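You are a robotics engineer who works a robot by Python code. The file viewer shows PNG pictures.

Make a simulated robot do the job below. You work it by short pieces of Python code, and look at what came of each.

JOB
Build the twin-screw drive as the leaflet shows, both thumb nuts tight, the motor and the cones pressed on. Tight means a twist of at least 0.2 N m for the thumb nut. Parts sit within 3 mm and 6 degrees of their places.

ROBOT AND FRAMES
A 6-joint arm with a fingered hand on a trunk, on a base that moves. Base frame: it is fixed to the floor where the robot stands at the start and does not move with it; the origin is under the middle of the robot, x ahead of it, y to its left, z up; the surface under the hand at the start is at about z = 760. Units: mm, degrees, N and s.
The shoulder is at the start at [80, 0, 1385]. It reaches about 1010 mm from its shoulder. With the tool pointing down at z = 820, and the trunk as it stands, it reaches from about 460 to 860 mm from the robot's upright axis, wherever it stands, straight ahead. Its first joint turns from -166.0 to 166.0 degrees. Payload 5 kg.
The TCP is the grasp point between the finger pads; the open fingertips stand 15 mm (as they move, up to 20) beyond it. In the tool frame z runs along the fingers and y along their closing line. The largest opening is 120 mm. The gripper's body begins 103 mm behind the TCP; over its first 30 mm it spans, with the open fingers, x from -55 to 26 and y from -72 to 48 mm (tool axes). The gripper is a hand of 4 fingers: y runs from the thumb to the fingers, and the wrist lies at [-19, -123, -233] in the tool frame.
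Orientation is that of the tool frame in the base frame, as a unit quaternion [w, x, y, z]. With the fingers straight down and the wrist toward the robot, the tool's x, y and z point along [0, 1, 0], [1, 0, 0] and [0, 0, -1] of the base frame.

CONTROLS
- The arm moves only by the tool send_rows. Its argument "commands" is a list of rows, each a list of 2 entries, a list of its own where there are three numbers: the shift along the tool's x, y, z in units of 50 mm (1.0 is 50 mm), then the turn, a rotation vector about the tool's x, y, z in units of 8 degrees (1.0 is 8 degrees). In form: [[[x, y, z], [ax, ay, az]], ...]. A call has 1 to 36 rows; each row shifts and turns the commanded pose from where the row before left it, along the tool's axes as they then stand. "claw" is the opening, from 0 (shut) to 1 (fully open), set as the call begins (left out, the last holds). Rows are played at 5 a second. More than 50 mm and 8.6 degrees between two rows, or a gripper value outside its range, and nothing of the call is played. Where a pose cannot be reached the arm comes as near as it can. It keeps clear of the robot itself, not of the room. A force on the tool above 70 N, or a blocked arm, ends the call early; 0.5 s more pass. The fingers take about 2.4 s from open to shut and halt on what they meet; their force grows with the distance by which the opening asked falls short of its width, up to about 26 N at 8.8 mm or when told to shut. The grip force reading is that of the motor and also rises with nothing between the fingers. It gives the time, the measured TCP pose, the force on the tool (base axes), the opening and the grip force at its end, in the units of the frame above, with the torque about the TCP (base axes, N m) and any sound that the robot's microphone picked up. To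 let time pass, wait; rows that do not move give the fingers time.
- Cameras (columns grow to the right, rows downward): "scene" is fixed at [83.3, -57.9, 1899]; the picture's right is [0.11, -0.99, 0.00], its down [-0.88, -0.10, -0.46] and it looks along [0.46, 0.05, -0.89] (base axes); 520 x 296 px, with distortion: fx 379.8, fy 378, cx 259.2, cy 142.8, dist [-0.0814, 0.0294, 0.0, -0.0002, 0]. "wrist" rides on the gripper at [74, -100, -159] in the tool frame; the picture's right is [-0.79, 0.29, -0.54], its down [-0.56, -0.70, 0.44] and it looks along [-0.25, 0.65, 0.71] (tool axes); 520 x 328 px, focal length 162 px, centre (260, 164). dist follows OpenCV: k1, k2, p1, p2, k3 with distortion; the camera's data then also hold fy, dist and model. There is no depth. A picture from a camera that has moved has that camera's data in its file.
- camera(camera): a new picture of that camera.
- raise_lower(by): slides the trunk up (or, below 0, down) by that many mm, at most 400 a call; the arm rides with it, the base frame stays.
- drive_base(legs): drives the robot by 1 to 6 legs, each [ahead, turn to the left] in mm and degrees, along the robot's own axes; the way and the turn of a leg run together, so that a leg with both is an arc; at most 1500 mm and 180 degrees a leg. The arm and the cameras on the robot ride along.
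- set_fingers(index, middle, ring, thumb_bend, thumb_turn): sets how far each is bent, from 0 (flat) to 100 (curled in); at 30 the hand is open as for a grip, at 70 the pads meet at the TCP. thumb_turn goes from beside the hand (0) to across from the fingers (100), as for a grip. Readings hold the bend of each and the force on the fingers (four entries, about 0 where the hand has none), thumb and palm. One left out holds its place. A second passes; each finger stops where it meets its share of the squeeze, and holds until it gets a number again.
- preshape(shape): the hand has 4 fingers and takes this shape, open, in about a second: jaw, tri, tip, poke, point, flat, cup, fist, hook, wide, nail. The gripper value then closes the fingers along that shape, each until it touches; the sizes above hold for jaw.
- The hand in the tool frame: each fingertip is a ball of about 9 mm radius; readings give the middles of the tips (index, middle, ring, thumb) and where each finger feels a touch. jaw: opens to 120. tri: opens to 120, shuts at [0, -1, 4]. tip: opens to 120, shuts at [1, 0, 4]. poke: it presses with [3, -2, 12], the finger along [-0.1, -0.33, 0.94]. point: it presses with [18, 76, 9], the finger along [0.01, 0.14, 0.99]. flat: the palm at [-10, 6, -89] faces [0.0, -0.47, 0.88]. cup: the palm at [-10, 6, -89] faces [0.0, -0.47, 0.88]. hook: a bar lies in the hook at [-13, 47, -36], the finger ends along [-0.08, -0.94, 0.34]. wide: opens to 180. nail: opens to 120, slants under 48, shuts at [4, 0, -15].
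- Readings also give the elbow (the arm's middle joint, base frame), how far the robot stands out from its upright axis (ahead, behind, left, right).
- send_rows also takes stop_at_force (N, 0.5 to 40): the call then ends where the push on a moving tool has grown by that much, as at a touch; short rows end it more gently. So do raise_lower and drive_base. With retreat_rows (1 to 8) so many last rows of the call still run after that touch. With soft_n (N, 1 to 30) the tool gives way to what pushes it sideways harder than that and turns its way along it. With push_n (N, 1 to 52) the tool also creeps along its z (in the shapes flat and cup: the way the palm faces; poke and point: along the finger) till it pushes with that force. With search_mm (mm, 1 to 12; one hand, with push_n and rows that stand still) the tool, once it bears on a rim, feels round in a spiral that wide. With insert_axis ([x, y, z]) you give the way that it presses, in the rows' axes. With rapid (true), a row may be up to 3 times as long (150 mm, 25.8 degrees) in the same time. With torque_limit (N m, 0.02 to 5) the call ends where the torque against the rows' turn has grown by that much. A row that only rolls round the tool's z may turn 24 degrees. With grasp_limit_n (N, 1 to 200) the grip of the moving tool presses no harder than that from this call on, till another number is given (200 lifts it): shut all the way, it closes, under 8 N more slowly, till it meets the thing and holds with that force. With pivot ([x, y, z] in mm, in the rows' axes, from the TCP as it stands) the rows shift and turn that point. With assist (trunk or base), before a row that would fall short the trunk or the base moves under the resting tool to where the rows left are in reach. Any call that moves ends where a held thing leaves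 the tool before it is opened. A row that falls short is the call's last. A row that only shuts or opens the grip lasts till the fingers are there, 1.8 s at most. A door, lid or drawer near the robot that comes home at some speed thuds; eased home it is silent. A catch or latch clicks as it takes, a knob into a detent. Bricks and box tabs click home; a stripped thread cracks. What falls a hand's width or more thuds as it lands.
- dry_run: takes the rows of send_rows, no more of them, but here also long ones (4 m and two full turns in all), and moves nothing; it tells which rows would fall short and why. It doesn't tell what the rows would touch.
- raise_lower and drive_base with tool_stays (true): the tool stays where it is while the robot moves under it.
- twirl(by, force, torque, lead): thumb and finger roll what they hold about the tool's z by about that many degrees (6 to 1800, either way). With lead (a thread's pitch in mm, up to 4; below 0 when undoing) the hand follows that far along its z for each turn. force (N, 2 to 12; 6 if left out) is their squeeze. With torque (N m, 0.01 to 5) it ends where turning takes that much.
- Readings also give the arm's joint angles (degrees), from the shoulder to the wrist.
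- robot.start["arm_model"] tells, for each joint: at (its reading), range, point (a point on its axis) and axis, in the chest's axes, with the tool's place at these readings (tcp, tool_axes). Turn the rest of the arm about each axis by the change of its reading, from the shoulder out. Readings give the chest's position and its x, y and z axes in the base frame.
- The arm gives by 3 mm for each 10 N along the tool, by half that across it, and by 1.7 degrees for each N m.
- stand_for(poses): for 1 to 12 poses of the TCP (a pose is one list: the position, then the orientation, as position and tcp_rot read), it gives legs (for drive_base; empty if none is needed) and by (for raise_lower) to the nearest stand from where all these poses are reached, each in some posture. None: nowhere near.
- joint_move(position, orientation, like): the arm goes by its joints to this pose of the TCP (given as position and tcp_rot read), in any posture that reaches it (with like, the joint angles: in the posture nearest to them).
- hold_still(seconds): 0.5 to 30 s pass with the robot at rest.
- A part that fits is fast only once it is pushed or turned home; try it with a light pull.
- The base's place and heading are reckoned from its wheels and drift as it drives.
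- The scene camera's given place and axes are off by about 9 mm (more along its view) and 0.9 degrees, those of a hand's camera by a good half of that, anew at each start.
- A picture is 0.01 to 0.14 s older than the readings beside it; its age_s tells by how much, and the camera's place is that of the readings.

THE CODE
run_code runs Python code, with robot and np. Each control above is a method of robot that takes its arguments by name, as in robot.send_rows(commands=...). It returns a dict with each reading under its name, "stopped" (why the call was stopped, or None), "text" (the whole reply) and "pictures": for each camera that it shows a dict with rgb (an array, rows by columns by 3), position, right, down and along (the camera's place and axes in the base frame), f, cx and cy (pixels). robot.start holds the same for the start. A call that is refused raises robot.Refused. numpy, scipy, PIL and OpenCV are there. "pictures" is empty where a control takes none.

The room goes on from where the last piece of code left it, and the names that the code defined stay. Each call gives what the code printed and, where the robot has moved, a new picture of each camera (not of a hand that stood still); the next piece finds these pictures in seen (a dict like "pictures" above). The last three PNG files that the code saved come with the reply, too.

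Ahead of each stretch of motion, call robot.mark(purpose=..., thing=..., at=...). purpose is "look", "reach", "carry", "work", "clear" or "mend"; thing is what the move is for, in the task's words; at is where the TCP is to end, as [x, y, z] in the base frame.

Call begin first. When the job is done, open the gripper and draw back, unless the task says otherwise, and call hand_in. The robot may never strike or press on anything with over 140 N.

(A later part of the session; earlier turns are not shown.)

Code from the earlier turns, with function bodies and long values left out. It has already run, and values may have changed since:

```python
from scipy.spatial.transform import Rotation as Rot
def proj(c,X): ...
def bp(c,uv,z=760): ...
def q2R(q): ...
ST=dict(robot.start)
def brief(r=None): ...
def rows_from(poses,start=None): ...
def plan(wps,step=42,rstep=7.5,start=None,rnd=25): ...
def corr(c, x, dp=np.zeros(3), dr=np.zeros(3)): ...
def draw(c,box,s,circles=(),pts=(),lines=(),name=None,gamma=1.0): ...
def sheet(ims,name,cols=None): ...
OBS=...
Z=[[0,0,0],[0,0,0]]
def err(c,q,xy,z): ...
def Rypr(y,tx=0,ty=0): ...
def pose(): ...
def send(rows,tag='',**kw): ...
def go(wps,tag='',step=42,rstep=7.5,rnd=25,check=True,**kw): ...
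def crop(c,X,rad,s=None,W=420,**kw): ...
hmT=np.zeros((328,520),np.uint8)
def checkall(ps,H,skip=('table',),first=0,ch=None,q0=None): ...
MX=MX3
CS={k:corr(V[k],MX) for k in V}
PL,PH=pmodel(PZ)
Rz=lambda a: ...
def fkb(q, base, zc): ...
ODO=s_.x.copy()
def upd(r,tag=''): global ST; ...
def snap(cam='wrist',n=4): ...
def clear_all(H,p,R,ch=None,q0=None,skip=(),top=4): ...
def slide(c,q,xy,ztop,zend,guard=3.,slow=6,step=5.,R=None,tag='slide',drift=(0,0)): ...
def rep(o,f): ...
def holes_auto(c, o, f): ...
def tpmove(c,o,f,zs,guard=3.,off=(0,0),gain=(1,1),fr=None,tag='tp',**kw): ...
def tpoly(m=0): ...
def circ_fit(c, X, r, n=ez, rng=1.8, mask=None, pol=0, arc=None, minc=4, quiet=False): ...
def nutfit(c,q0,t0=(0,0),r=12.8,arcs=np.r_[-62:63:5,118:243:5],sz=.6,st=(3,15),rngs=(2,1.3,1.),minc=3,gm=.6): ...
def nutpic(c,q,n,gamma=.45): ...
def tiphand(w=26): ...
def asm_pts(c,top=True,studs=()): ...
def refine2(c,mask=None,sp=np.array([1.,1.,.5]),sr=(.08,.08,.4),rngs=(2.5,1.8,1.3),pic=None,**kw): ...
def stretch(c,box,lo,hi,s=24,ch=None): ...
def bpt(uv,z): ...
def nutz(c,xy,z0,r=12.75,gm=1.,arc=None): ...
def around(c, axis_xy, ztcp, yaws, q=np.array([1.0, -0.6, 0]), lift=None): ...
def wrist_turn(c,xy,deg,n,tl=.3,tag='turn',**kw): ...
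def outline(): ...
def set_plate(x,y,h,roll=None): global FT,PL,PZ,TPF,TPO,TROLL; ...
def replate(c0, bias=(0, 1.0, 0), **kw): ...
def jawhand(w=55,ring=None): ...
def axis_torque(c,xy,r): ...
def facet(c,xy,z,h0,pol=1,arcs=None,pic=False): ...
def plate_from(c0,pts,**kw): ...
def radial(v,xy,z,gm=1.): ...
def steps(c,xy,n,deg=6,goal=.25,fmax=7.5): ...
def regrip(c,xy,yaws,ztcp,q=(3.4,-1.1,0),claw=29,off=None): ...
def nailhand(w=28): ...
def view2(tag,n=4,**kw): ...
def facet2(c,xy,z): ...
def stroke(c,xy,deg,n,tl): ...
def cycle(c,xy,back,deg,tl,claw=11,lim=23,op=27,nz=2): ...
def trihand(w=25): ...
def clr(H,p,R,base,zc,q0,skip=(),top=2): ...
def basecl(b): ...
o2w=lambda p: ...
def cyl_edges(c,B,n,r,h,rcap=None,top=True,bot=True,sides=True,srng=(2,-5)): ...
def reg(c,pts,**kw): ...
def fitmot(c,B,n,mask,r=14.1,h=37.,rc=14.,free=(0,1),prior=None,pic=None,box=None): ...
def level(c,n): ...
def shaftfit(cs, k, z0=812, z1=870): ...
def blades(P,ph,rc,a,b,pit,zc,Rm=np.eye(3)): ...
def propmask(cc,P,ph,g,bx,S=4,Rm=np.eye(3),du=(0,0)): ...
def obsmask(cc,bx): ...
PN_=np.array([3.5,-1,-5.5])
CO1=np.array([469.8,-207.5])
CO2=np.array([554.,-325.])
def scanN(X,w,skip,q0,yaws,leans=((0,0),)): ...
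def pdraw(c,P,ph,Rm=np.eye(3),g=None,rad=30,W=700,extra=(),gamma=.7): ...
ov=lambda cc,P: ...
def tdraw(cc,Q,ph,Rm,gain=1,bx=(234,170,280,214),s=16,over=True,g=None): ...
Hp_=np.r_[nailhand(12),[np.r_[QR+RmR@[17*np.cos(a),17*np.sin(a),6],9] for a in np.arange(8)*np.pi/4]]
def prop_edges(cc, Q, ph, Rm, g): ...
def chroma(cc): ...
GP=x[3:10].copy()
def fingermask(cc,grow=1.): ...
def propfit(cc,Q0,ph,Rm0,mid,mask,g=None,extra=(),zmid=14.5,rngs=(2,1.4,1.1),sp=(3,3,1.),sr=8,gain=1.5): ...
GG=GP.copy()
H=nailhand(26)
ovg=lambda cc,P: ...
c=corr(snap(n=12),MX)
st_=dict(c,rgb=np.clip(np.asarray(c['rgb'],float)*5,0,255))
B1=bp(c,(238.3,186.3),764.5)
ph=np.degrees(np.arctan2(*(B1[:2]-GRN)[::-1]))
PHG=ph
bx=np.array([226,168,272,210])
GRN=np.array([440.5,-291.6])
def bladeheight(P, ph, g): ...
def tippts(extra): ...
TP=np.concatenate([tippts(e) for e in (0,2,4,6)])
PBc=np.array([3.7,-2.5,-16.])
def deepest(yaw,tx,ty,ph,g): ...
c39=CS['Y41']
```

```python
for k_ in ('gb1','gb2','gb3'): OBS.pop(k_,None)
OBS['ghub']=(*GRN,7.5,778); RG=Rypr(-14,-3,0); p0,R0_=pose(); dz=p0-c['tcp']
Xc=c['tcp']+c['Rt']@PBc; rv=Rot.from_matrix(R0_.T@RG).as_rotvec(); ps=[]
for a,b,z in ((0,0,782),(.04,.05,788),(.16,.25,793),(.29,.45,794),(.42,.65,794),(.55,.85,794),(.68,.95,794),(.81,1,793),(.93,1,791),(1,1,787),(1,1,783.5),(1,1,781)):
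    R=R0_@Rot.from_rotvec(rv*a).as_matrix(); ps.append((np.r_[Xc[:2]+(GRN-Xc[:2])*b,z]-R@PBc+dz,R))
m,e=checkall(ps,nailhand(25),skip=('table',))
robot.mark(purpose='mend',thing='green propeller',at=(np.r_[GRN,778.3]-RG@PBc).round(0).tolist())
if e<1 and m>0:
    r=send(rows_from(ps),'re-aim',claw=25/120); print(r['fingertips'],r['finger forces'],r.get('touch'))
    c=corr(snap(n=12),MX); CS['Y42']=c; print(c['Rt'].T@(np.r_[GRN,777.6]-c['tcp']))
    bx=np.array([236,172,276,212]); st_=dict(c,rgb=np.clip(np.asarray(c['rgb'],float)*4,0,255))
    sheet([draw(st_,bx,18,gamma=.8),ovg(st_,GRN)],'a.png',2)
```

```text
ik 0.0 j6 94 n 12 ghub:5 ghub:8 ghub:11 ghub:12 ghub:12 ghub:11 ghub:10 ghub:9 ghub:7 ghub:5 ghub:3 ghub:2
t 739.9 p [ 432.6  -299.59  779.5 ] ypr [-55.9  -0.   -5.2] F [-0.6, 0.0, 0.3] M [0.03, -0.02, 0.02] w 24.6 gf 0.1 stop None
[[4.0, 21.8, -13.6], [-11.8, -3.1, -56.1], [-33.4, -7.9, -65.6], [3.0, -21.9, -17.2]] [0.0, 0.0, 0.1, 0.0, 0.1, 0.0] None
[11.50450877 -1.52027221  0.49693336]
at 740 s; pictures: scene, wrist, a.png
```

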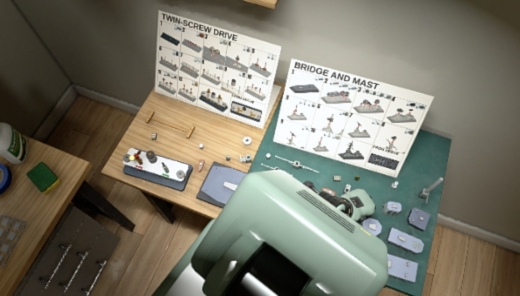

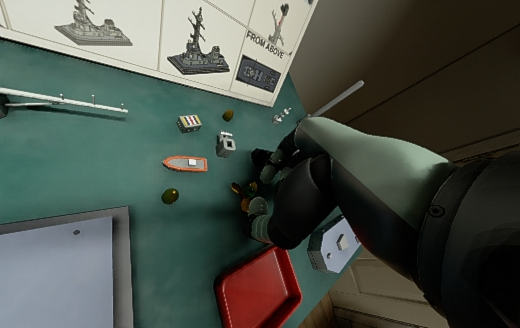

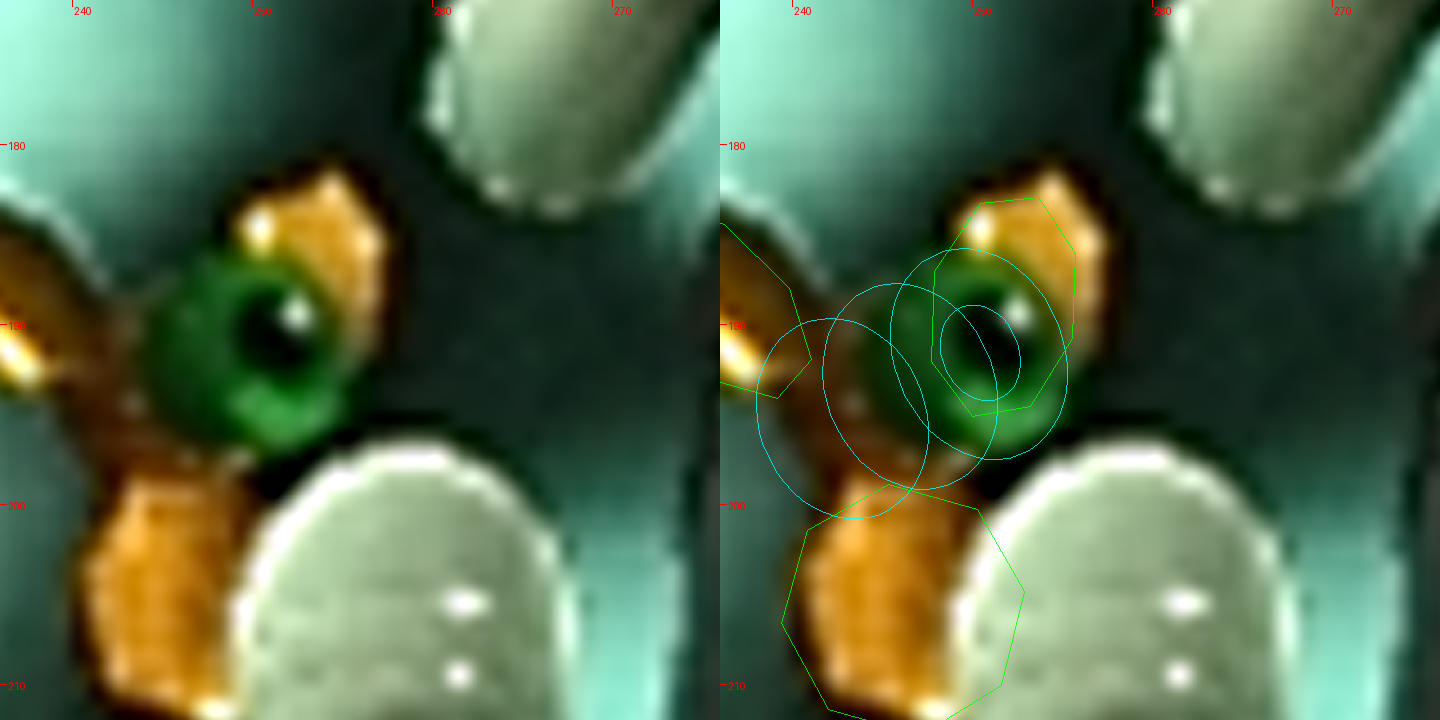

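```python
print(r['text'])
print(robot.dry_run(commands=rows_from(ps[4:]))['text'])
```

```text
time: 739.9
position: [439.1, -289.5, 779.5]
tcp_rot: [0.014, 0.952, 0.304, -0.043]
ft_force: [-0.6, 0.0, 0.3]
moment: [0.03, -0.02, 0.02]
grip_width: 24.6
finger_force: 0.1
shape: nail
bend: [72.0, 93.0, 95.0, 48.0, 100.0]
finger forces: [0.0, 0.0, 0.1, 0.0, 0.1, 0.0]
fingertips: [[4.0, 21.8, -13.6], [-11.8, -3.1, -56.1], [-33.4, -7.9, -65.6], [3.0, -21.9, -17.2]]
joint angles: [-2.8, -17.2, 0.0, 131.3, -20.9, -83.0, 24.1]
elbow: [72.5, -50.3, 909.5]
out of reach, approached as far as the arm can: row 5 (row 5: the arm would meet the robot's body; short by 3.0 mm and 7.0 degrees)
joints allow a turn about the tool's z of: [50.0, 0.0]
trunk travel left (down, up): [-590.0, 250.0]
robot x, y, heading: [77.2, -48.3, -28.2]
stands out: [504.0, 296.0, 338.0, 338.0]
chest position: [77.5, -45.6, 1310.2]
chest axes: [[0.8815, -0.4722, 0.0], [0.4722, 0.8815, 0.0], [0.0, 0.0, 1.0]]
would fall short: row 8 (row 8: the arm would meet the robot's body; short by 4.0 mm and 0.0 degrees; the last pose is in reach with the trunk moved by -50.0 mm; with assist the robot looks for a place from which the rows are in reach)
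fingertips at the last pose, as now bent (base frame): [[468.0, -306.0, 778.0], [441.0, -296.0, 821.0], [423.0, -307.0, 833.0], [437.0, -274.0, 781.0]]
at 740 s; pictures: scene, wrist
```

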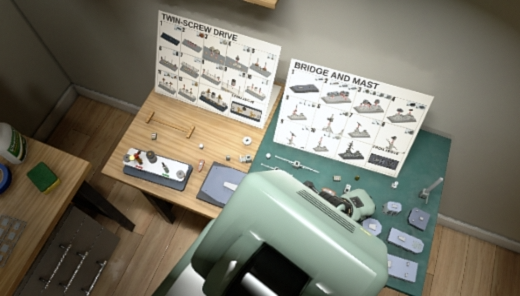

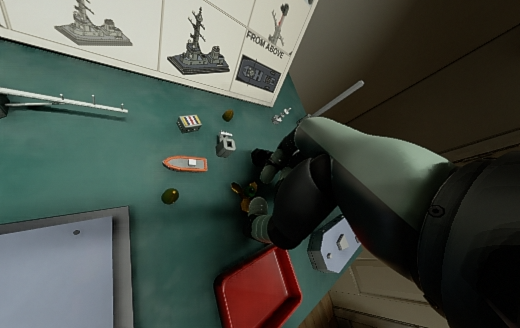

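```python
def toodo(p,R):
    M=Rz(-ODO[2]); p2=M@(np.array(p,float)-[ODO[0],ODO[1],0]); q=Rot.from_matrix(M@R).as_quat(); return [*map(float,p2),float(q[3]),*map(float,q[:3])]
c38=CS['Y38']; c41=CS['Y41']; c42=CS['Y42']
sheet([crop(cc,np.r_[P,768],16,W=400,gamma=.6,circles=[(np.r_[P,760],7),(np.r_[P,768],7),(np.r_[P,779],1.5)]) for P in (CO1,CO2) for cc in (c38,c41,c42,CS['V2'])],'a.png',4)
PS_={'green':(np.r_[GRN,778.3]-RG@PBc,RG),'greenup':(np.r_[GRN,800]-RG@PBc,RG)}
for y_ in (20,30,40): PS_['c1_%d'%y_]=(np.r_[CO1,761]-Rypr(y_)@PN_,Rypr(y_))
for y_ in (-105,15): PS_['c2_%d'%y_]=(np.r_[CO2,761]-Rypr(y_)@PN_,Rypr(y_))
PS_['shL']=(np.r_[PL['shL'],895]-Rypr(30)@PN_,Rypr(30)); PS_['shR']=(np.r_[PL['shR'],895]-Rypr(30)@PN_,Rypr(30))
for k_,v in PS_.items(): print(k_,robot.stand_for(poses=[toodo(*v)])['text'].replace('\n',' | '))
print(robot.stand_for(poses=[toodo(*PS_[k_]) for k_ in ('green','greenup','c1_30','c2_15','shL','shR')])['text'])
for zc in (1310,1260,1220):
    print(zc,[(k_,fkb(np.array(clr(H,*v,ST['robot x, y, heading'],zc,[10,-15,0,125,0,-80,-20],tuple(OBS))[1]),ST['robot x, y, heading'],zc)[2][3].round().tolist(),clr(H,*v,ST['robot x, y, heading'],zc,[10,-15,0,125,0,-80,-20],tuple(OBS))[1][1:6:2]) for k_,v in PS_.items()])
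```

```text
green legs: [] | by: -100.0
greenup legs: [] | by: 0.0
c1_20 legs: [] | by: 0.0
c1_30 legs: [] | by: 0.0
c1_40 legs: [] | by: 0.0
c2_-105 legs: [] | by: 0.0
c2_15 legs: [] | by: 0.0
shL legs: [] | by: 0.0
shR legs: [] | by: 0.0
legs: []
by: -100.0
1310 [('green', [94.0, -26.0, 909.0], [-17.0, 127.0, -77.0]), ('greenup', [98.0, -32.0, 908.0], [-16.0, 130.0, -81.0]), ('c1_20', [110.0, -60.0, 904.0], [-12.0, 123.0, -90.0]), ('c1_30', [126.0, -73.0, 902.0], [-9.0, 120.0, -96.0]), ('c1_40', [143.0, -87.0, 901.0], [-6.0, 117.0, -102.0]), ('c2_-105', [245.0, -115.0, 914.0], [9.0, 101.0, -105.0]), ('c2_15', [204.0, -146.0, 909.0], [6.0, 104.0, -89.0]), ('shL', [250.0, 52.0, 941.0], [20.0, 109.0, -94.0]), ('shR', [219.0, -9.0, 916.0], [10.0, 124.0, -98.0])]
1260 [('green', [107.0, -43.0, 856.0], [-14.0, 134.0, -86.0]), ('greenup', [112.0, -48.0, 855.0], [-13.0, 137.0, -89.0]), ('c1_20', [121.0, -69.0, 852.0], [-10.0, 130.0, -98.0]), ('c1_30', [137.0, -82.0, 851.0], [-7.0, 127.0, -103.0]), ('c1_40', [153.0, -96.0, 851.0], [-4.0, 124.0, -109.0]), ('c2_-105', [258.0, -119.0, 868.0], [11.0, 107.0, -112.0]), ('c2_15', [214.0, -156.0, 862.0], [8.0, 110.0, -96.0]), ('shL', [265.0, 72.0, 904.0], [24.0, 112.0, -101.0]), ('shR', [242.0, 16.0, 877.0], [15.0, 127.0, -106.0])]
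1220 [('green', [121.0, -59.0, 813.0], [-11.0, 139.0, -93.0]), ('greenup', [130.0, -70.0, 812.0], [-9.0, 141.0, -97.0]), ('c1_20', [137.0, -82.0, 811.0], [-7.0, 134.0, -104.0]), ('c1_30', [154.0, -96.0, 811.0], [-4.0, 132.0, -109.0]), ('c1_40', [169.0, -110.0, 812.0], [-1.0, 128.0, -114.0]), ('c2_-105', [264.0, -120.0, 830.0], [12.0, 111.0, -115.0]), ('c2_15', [228.0, -171.0, 828.0], [11.0, 114.0, -102.0]), ('shL', [280.0, 92.0, 879.0], [28.0, 114.0, -107.0]), ('shR', [264.0, 40.0, 851.0], [20.0, 129.0, -113.0])]
at 740 s; pictures: scene, wrist, a.png
```

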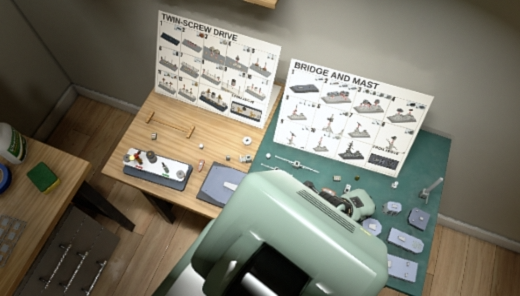

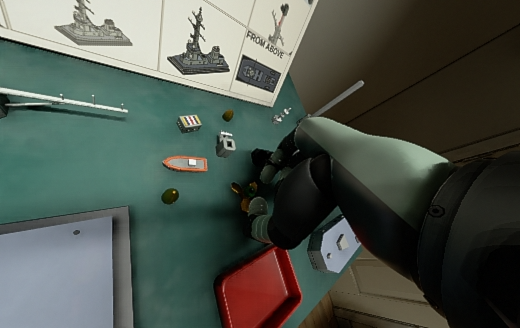

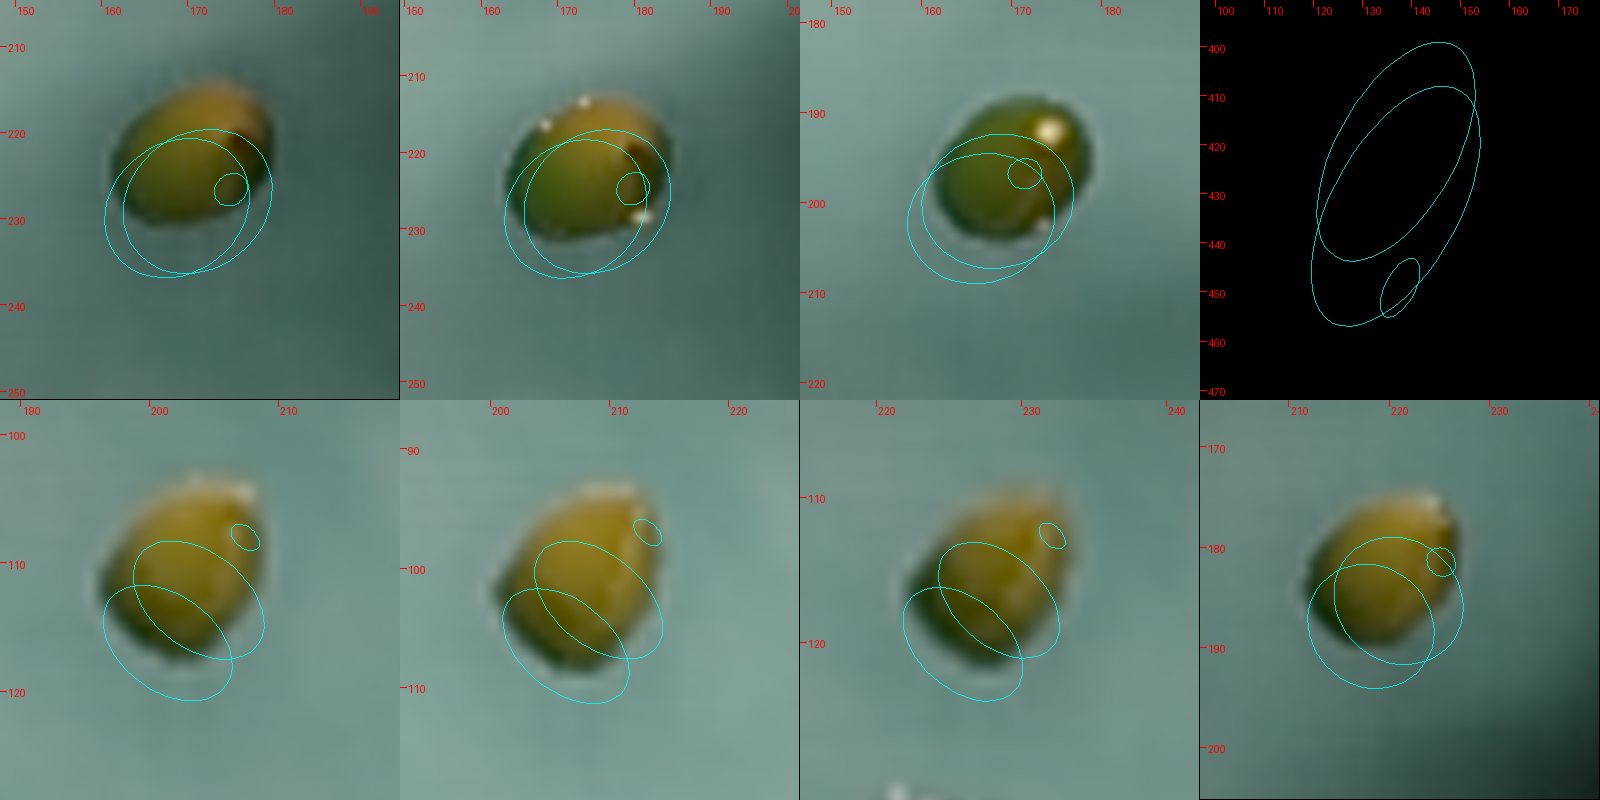

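```python
r=upd(robot.raise_lower(by=-60,tool_stays=True),'trunk'); brief(r); print(r['chest position'],r['joint angles'],r['elbow']); RCMD=q2R(ST['tcp_rot'])
c=corr(snap(n=8),MX); CS['Y43']=c
G2=bp(c42,(251.1,190.8),777.6)[:2]; print(G2,GRN); GRN=.5*(GRN+G2)+.25*(G2-GRN)
p0,R0_=pose(); dz=p0-c['tcp']; Xc=c['tcp']+c['Rt']@PBc; print(Xc); rv=Rot.from_matrix(R0_.T@RG).as_rotvec(); ps=[]
for a,b,z in ((.1,.15,795),(.28,.4,795),(.47,.65,794.5),(.66,.85,794),(.85,1,792),(1,1,788),(1,1,784),(1,1,781.5)):
    R=R0_@Rot.from_rotvec(rv*a).as_matrix(); ps.append((np.r_[Xc[:2]+(GRN-Xc[:2])*b,z]-R@PBc+dz,R))
m,e=checkall(ps,nailhand(25),skip=('table',))
d=robot.dry_run(commands=rows_from(ps+[(ps[-1][0]-[0,0,5],RG)]))['text']; print(d)
if e<1 and m>0 and 'every row is in reach' in d:
    r=send(rows_from(ps),'re-aim'); print(r['fingertips'],r['finger forces'],r.get('touch'))
    c=corr(snap(n=12),MX); CS['Y44']=c; print(c['Rt'].T@(np.r_[GRN,777.6]-c['tcp']))
    bx=np.array([236,172,276,212]); st_=dict(c,rgb=np.clip(np.asarray(c['rgb'],float)*4,0,255))
    sheet([draw(st_,bx,18,gamma=.8),ovg(st_,GRN)],'a.png',2)
```

```text
t 741.5 p [ 433.  -299.8  780. ] ypr [-55.9  -0.1  -5.1] F [0.2, -0.1, 0.2] M [-0.02, 0.02, -0.02] w 24.6 gf 0.1 stop None
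[76.8, -48.0, 1249.9] [-2.9, -13.1, 0.0, 139.3, -20.9, -94.2, 20.0] [100.1, -60.4, 846.6]
[ 441.0078408  -293.04686865] [ 440.5 -291.6]
[ 435.15440362 -294.5318362   795.26875619]
ik 0.0 j6 92 n 8 ghub:12 ghub:12 ghub:11 ghub:10 ghub:8 ghub:5 ghub:3 ghub:2
every row is in reach
fingertips at the last pose, as now bent (base frame): [[471.0, -287.0, 776.0], [440.0, -296.0, 817.0], [431.0, -316.0, 827.0], [428.0, -278.0, 777.0]]
t 743.3 p [ 443.67 -296.84  765.4 ] ypr [-13.9  -2.8   0.2] F [0.4, 0.0, 1.3] M [0.01, -0.01, -0.03] w 24.6 gf 0.0 stop None
[[4.0, 21.8, -13.6], [-11.8, -3.1, -56.1], [-33.4, -7.9, -65.6], [3.0, -21.9, -17.2]] [0.0, 0.0, 0.0, 0.0, 0.0, 0.0] None
[  2.83532196  -3.26352031 -12.48678391]
at 743 s; pictures: scene, wrist, a.png
```

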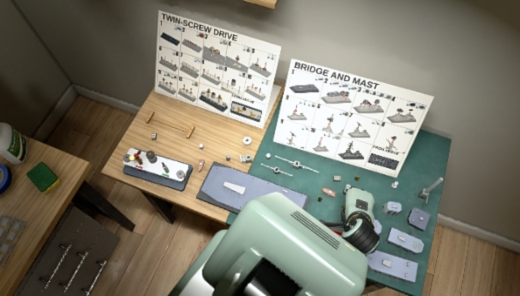

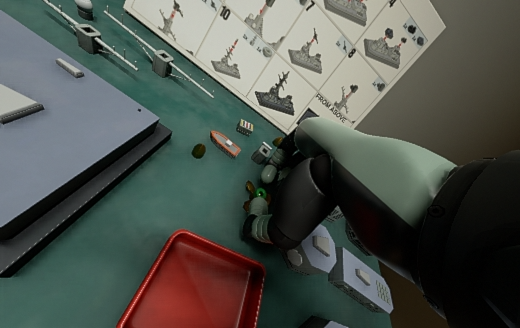

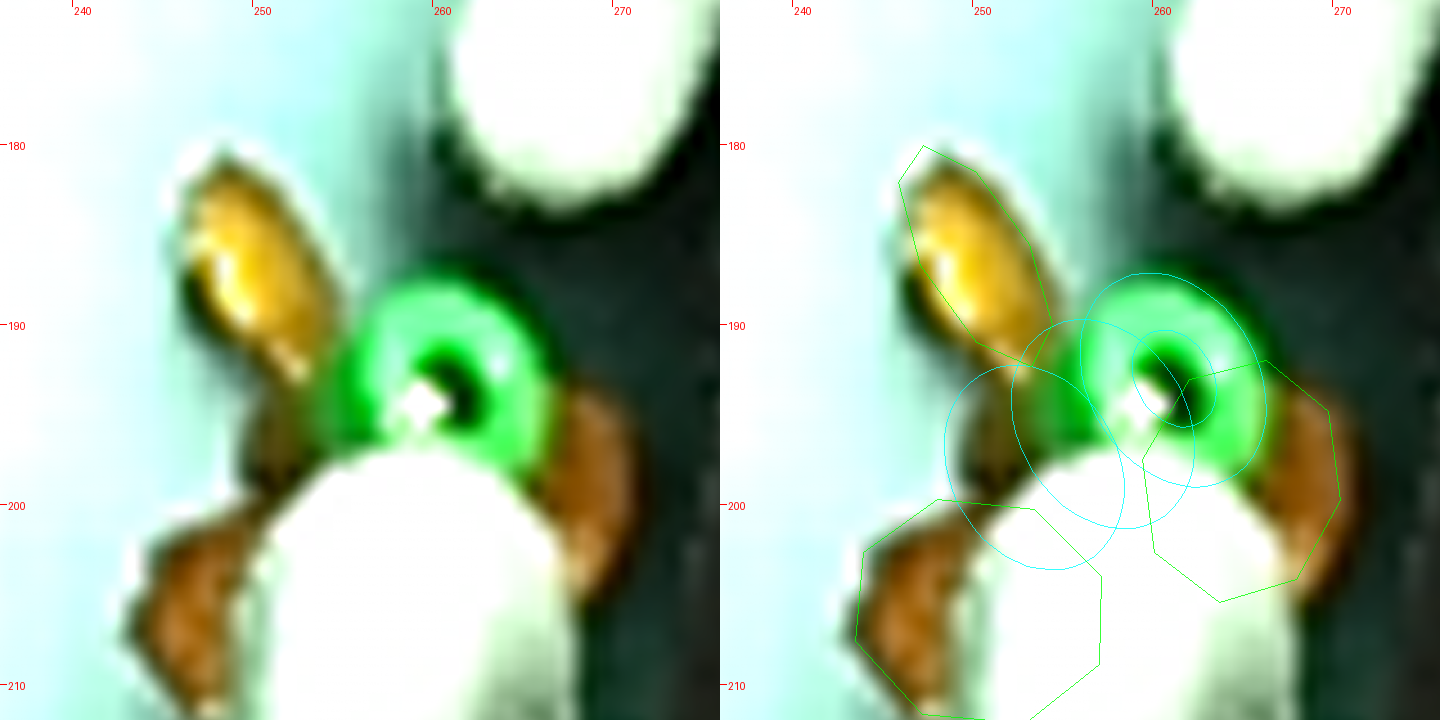

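```python
GRN=bp(c,proj(c,np.r_[GRN,770])+[.25,.55],770)[:2]; d=err(c,PBc,GRN,777.7); print(GRN,d)
pm,Rm=pose()
r=send(rows_from([(pm+d*[a,a,b],Rm) for a,b in ((.7,.3),(1,.7),(1,1),(1,1))]),'deeper',stop_at_force=1.5); print(r['fingertips'],r['finger forces'],r.get('touch'))
c=corr(snap(n=12),MX); CS['Y45']=c; print(c['Rt'].T@(np.r_[GRN,776.6]-c['tcp']),err(c,PBc,GRN,777.7))
GG[1]=16.7
ovg=lambda cc,P:draw(cc,bx,18,gamma=.8,lines=[np.r_[B,B[:1]] for B in blades(np.r_[P,760],PHG,*GG[2:])],circles=[(np.r_[P,776.6],7.5),(np.r_[P,776.6],3.4),(np.r_[P,769],7.5),(np.r_[P,760],7.5)])
st_=dict(c,rgb=np.clip(np.asarray(c['rgb'],float)*2.2,0,255))
sheet([draw(st_,bx,18,gamma=.8),ovg(st_,GRN)],'a.png',2)
```

```text
[ 440.26267021 -293.0861199 ] [-1.39961464 -1.08795166 -3.44855416]
t 744.3 p [ 441.66 -297.    761.8 ] ypr [-14.   -2.8   0.1] F [0.2, 1.0, -0.2] M [0.0, 0.01, 0.02] w 24.6 gf 0.1 stop None
[[4.0, 21.8, -13.6], [-11.8, -3.1, -56.1], [-33.4, -7.9, -65.6], [1.6, -21.7, -17.2]] [0.0, 0.1, 0.0, 0.0, 0.2, 0.0] None
[  3.1950772   -1.69412429 -15.64638817] [ 0.67440818 -0.68673301  0.78514862]
at 744 s; pictures: scene, wrist, a.png
```

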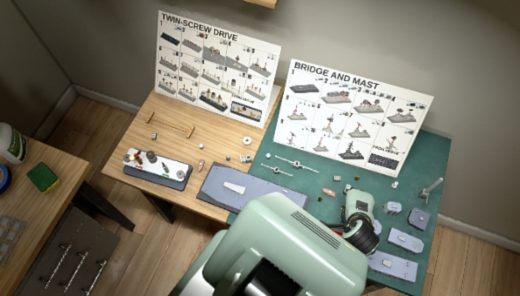

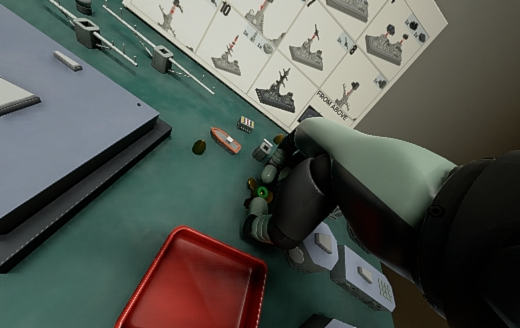

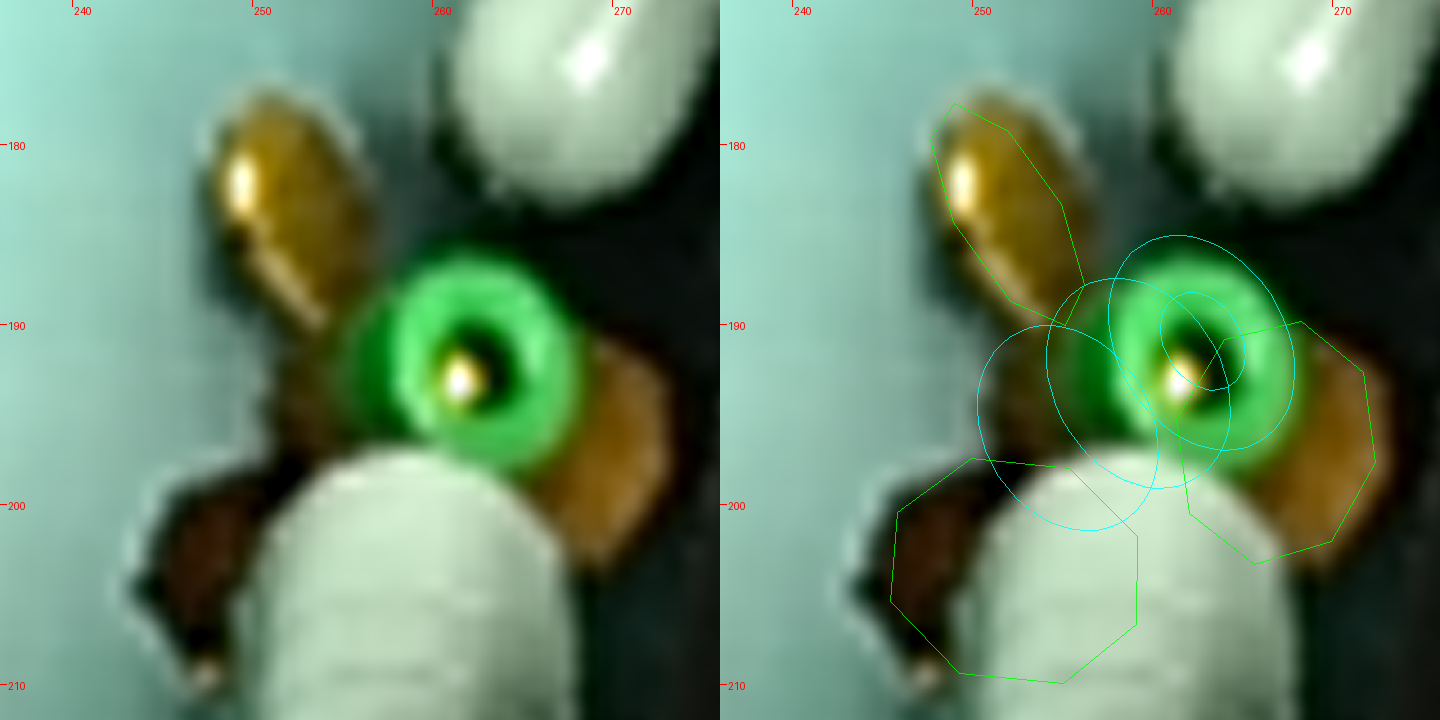

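```python
r=send([[[-.3/50,0,-1.0/50],[0,0,0]],Z,Z,Z,Z,Z],'grip green 2',claw=3/120,grasp_limit_n=8); print(r['fingertips'],r['finger forces'],r.get('touch'))
c=corr(snap(n=12),MX); CS['Y46']=c; print(c['Rt'].T@(np.r_[GRN,777.6]-c['tcp']))
st_=dict(c,rgb=np.clip(np.asarray(c['rgb'],float)*2.2,0,255))
sheet([draw(st_,bx,18,gamma=.8),ovg(st_,GRN)],'a.png',2)
```

```text
t 746.1 p [ 441.14 -297.98  762.5 ] ypr [-14.   -2.8   0.1] F [0.5, 0.2, -0.4] M [-0.01, 0.02, 0.0] w 6.7 gf 7.5 stop None
[[4.8, 10.6, -13.7], [-12.1, -4.0, -61.9], [-32.8, -8.2, -72.7], [2.5, -17.3, -17.3]] [6.5, 0.0, 0.0, 0.0, 6.4, 0.1] [[4.5, 3.5, -13.5], None, None, [2.5, -8.8, -15.2]]
[  3.85980906  -1.2384251  -15.20284847]
at 746 s; pictures: scene, wrist, a.png
```

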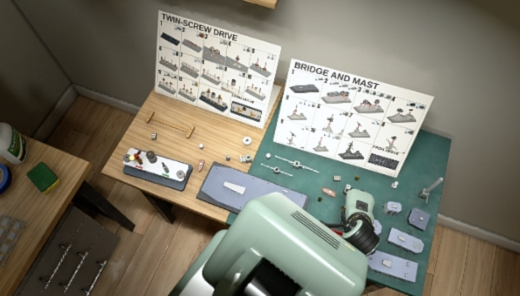

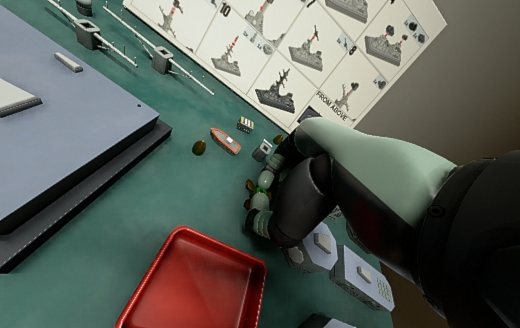

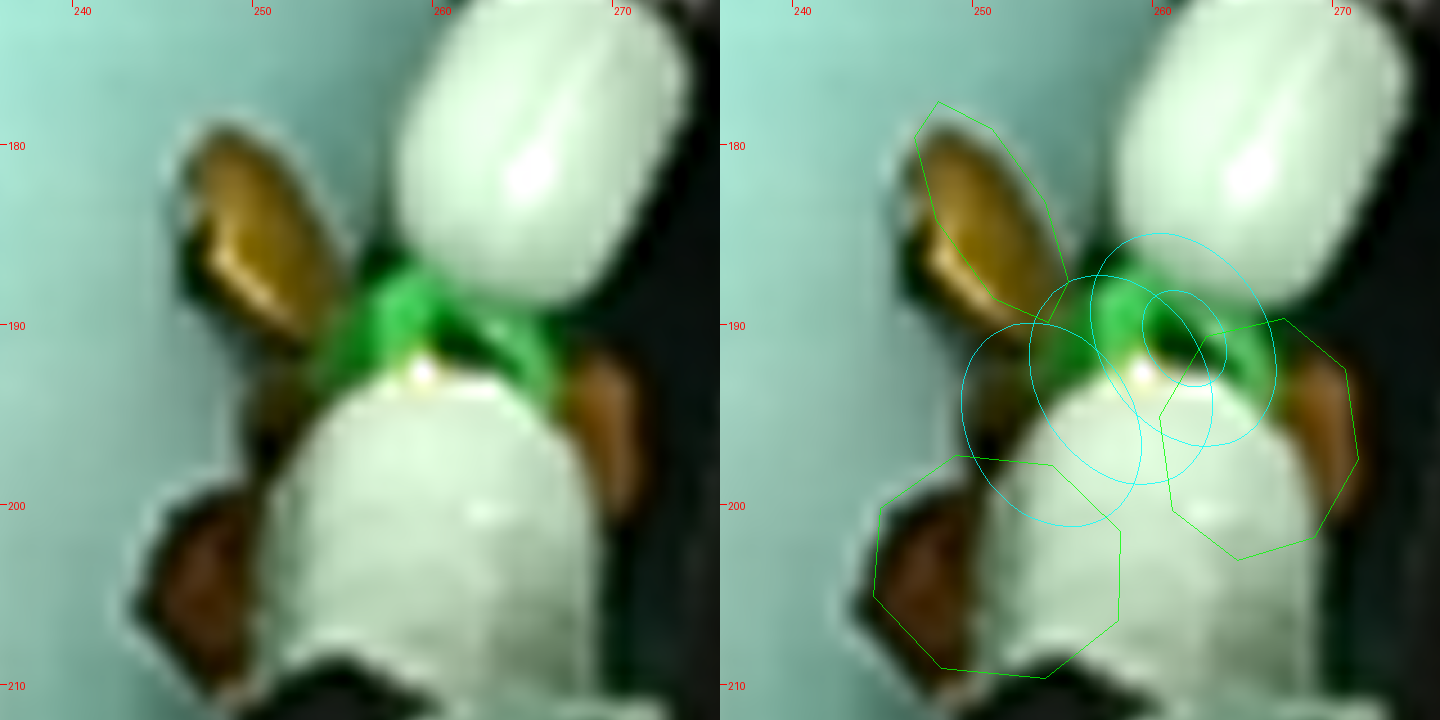

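```python
QG=c['Rt'].T@(np.r_[GRN,760]-c['tcp']); RmG=c['Rt'].T.copy(); print(QG)
robot.mark(purpose='carry',thing='green propeller',at=[*np.round(PL['shR']).tolist(),850])
p0,R0_=pose()
r=send(rows_from([(p0+[0,0,z],R0_) for z in (3,9,17,25,30)]),'lift green'); print(r['fingertips'],r['finger forces'],r.get('touch'))
c=corr(snap(n=12),MX); CS['Y47']=c
GG[1]=17.; mk_=fingermask(c)
Q1,R1,I1=propfit(c,QG,PHG,RmG,(3.5,-2.6,-14.3),mk_,g=GG,zmid=15.5,gain=2)
sheet([tdraw(c,QG,PHG,RmG,2,over=False),I1],'a.png')
OBS.pop('ghub',None); p0,R0_=pose(); RPl=Rypr(25,-2,0); hov=np.r_[PL['shR'],885]-RPl@Q1
wps=[(p0+[6,3,40],R0_),([520,-190,870],Rypr(-12,-3,0)),([575,20,890],Rypr(5,-2,0)),([535,205,910],RPl),(hov+[5,-9,10],RPl),(hov,RPl)]
ps=plan(wps,step=40,rnd=25); m,e=checkall(ps,Hp_,skip=('table',)); print(robot.dry_run(commands=rows_from(ps))['text'])
```

```text
[ 3.8106932  -2.07024284  2.37698154]
t 747.6 p [ 439.67 -296.75  794.3 ] ypr [-14.   -2.8   0.1] F [-1.3, -0.6, 0.3] M [-0.02, -0.05, 0.01] w 6.4 gf 7.9 stop None
[[4.8, 10.6, -13.7], [-12.1, -1.8, -69.5], [-32.7, -5.0, -77.8], [2.4, -16.0, -16.7]] [7.1, 0.1, 0.1, 0.1, 7.0, 0.0] [[3.8, 3.6, -13.6], None, None, [2.9, -8.9, -15.7]]
Q [ 6.29 -5.02  1.13] sd [0.73 0.86 0.72] N [-0.127  0.157 -0.979] x [ 0.5 -1.3 -0.9  6.4  7.3  1.8 -0. ] n [6, 3, 0, 1]
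ik 0.0 j6 111 n 18 coll:42 coll:57 coll:68 deck:73 deck:78 deck:83 deck:87 deck:91 deck:94 deck:87 deck:84 deck:84 deck:84 deck:84 sh2:64 sh2:33 sh2:18 sh2:10
every row is in reach
fingertips at the last pose, as now bent (base frame): [[508.0, 289.0, 900.0], [502.0, 267.0, 954.0], [509.0, 247.0, 963.0], [485.0, 275.0, 902.0]]
at 748 s; pictures: scene, wrist, a.png
```

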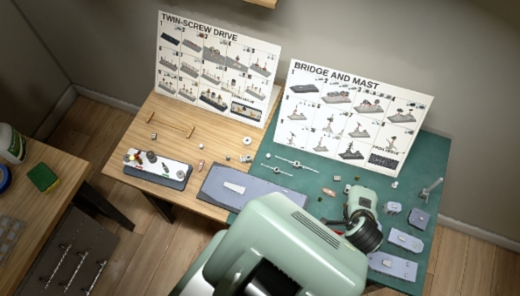

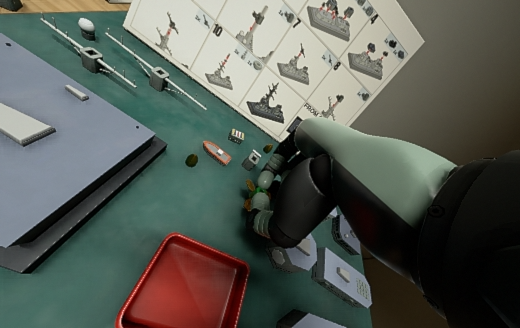

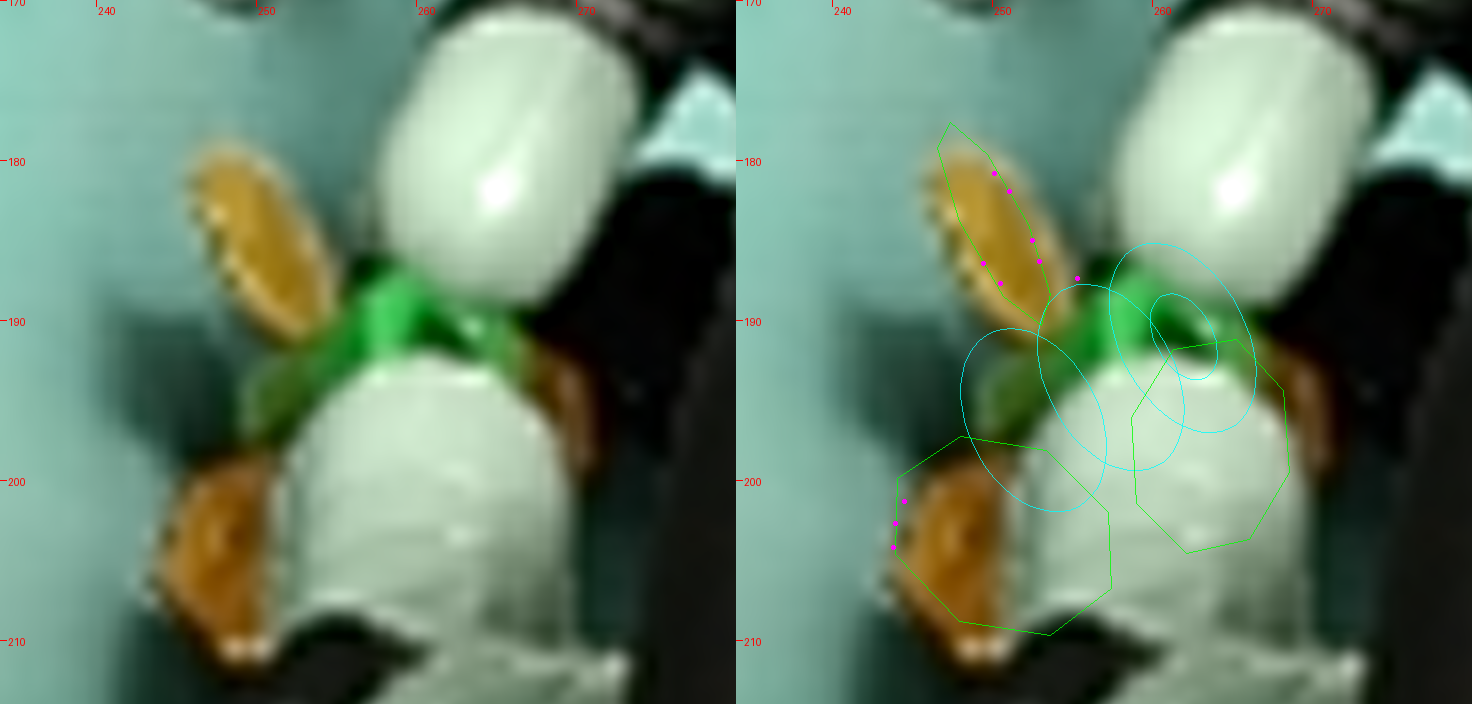

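```python
QG=np.array([3.5,-3.3,2.6]); RPl=Rz(25+14)@R0_; hov=np.r_[PL['shR'],882]-RPl@QG
wps=[(p0+[6,3,40],R0_),([520,-190,870],Rypr(-12,-3,0)),([575,20,890],Rypr(5,-3,0)),([535,205,908],RPl),(hov+[5,-9,10],RPl),(hov,RPl)]
r=go(wps,'carry green',step=40,rnd=25); print(r['fingertips'],r['finger forces'],r.get('touch'),r['joint angles'])
c=view2('Y48',n=12); mk_=fingermask(c)
Q1,R1,I1=propfit(c,QG,PHG,RmG,(3.4,-2.7,-14.5),mk_,g=GG,zmid=16.5,gain=1.5,sr=4)
sheet([tdraw(c,QG,PHG,RmG,1.5,g=GG),I1],'a.png'); print(err(c,QG,PL['shR'],874.4),err(c,Q1,PL['shR'],874.4),(c['Rt']@R1[:,2]).round(3))
draw(c,(175,130,285,230),9,gamma=.8,name='b.png',circles=[(np.r_[PL[k_],z],rr) for k_ in ('shL','shR') for z,rr in ((845.6,6.7),(874.4,3))]+[(np.r_[PL['shL'],864.5],7.5)])
```

```text
t 751.7 p [502.27 269.48 883.  ] ypr [24.7 -2.9  0.1] F [-0.3, -0.1, -0.3] M [-0.01, 0.01, 0.04] w 5.7 gf 7.0 stop None
[[4.7, 10.5, -14.3], [-12.1, -1.8, -69.5], [-32.7, -5.0, -77.8], [4.0, -16.4, -15.4]] [6.4, 0.1, 0.0, 0.0, 6.4, 0.1] [[3.8, 4.3, -13.3], None, None, [3.6, -9.4, -14.2]] [-79.0, 13.8, 0.0, 128.4, -16.1, -104.5, 15.5]
refine2 [-0.99  0.58 -0.15  0.    0.02 -0.02] 151 med px 0.17 sd [0.22 0.24 0.4 ]
Q [ 4.03 -3.47  3.22] sd [0.28 0.41 0.6 ] N [ 0.005  0.036 -0.999] x [ 0.6 -0.3  0.6 -0.6 -0.2  3.1  0.1] n [17, 5, 10, 7]
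[-0.77752844  0.86660605 -5.14664712] [-0.4316877   0.43899938 -4.52295075] [-0.013 -0.004  1.   ]
at 752 s; pictures: scene, wrist, a.png, b.png
```

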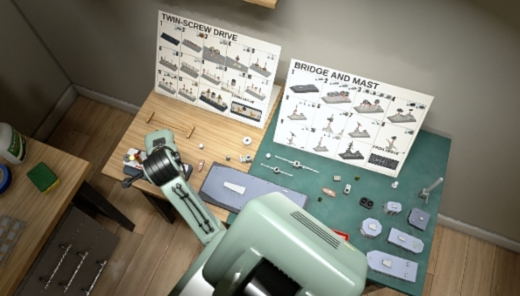

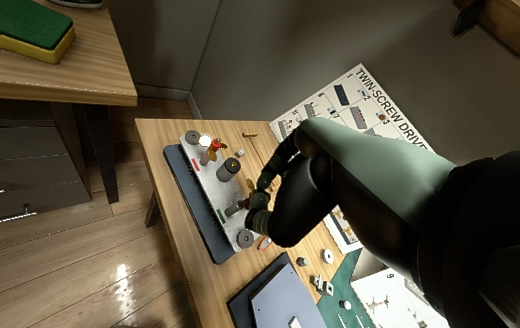

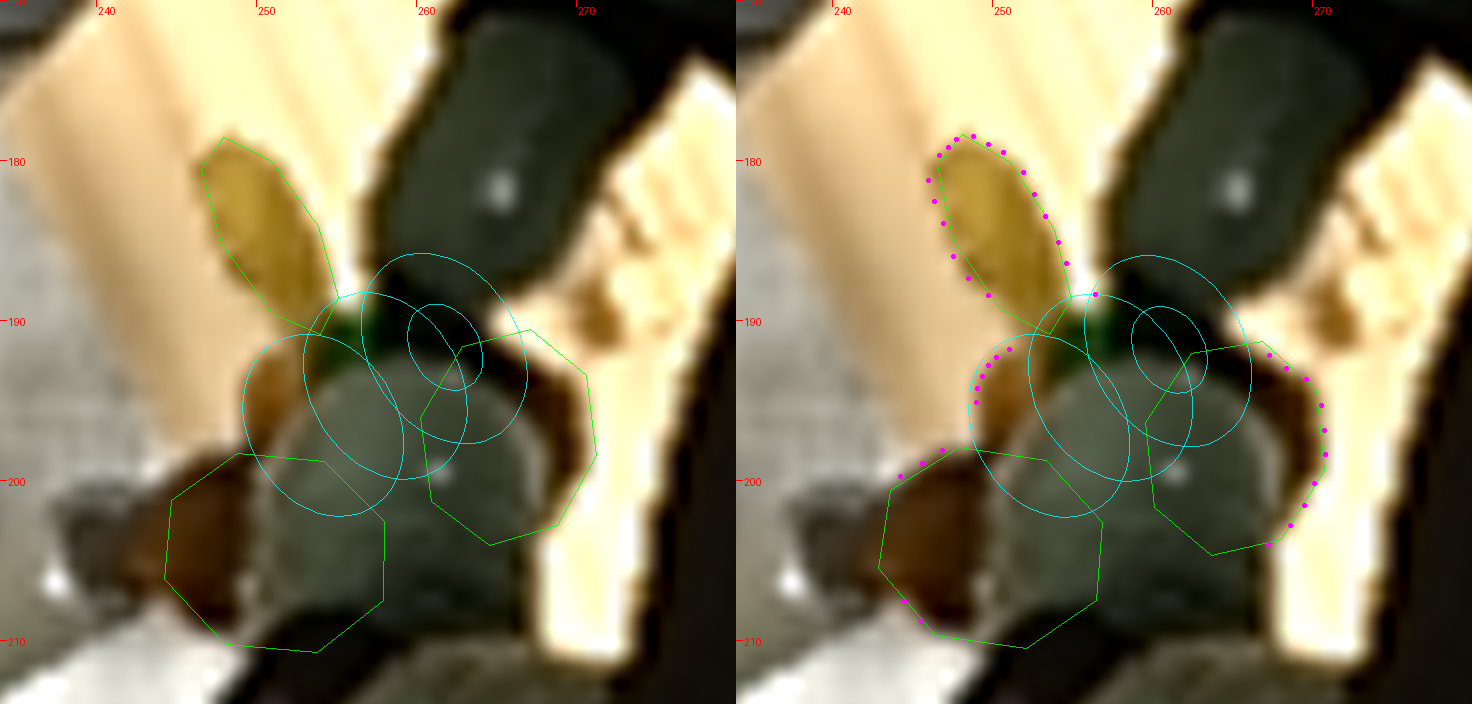

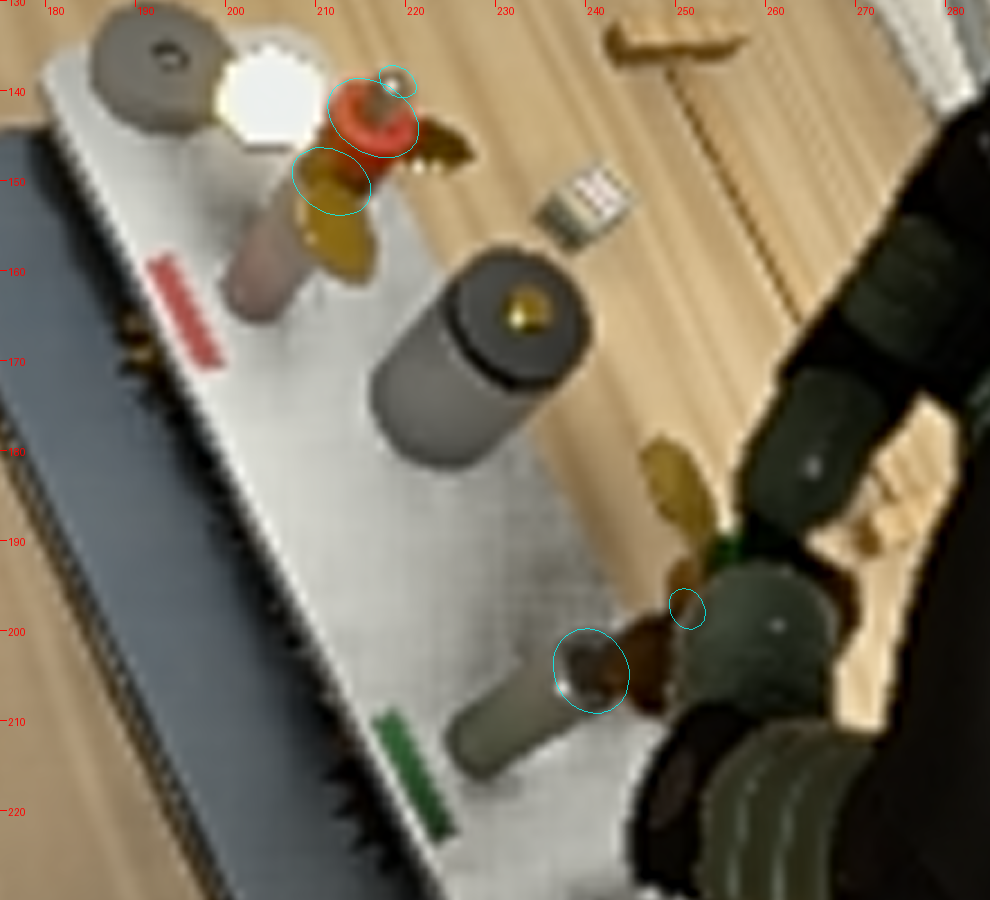

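```python
TR_=shaftfit([(CS[t],hmT) for t in ('Y23','Y34','Y35','Y36','Y37')],'shR',z0=853,z1=872)
TR_=np.array(PL['shR'])+.6*(TR_-PL['shR']); QG=Q1.copy(); RmG=R1.copy()
r=slide(c,QG,TR_,874.4,845,guard=2.5,slow=5,step=5,tag='green on')
c=view2('Y49',n=12); print(err(c,QG,PL['shR'],845.6),'raw z',(pose()[0]+pose()[1]@QG)[2])
sheet([tdraw(c,QG,PHG,RmG,1.5,over=False),tdraw(c,QG,PHG,RmG,1.5,g=GG)],'a.png')
```

```text
shR [-0.08  0.07 -0.8   0.14 -0.19] 102 sd [0.35 0.35 0.17 0.15 0.05]
offset [-0.91  0.52 -4.52]
t 753.1 p [505.04 272.32 879.  ] ypr [24.8 -2.9  0.2] F [0.4, 0.7, -1.0] M [-0.02, 0.02, -0.01] w 5.6 gf 8.2 stop stopped in row 5: the force on the tool changed by as much as was asked; the commanded pose now lies on the row's line, as far along as the tool got
[[4.6, 3.8, -11.7], None, None, [2.6, -8.6, -13.7]] [7.3, 0.0, 0.0, 0.0, 7.2, 0.0]
refine2 [-1.13  0.26  0.22  0.01  0.02  0.07] 150 med px 0.13 sd [0.21 0.23 0.37]
[ -1.24662057  -1.16147228 -29.32193399] raw z 875.6073721440833
at 753 s; pictures: scene, wrist, a.png
```

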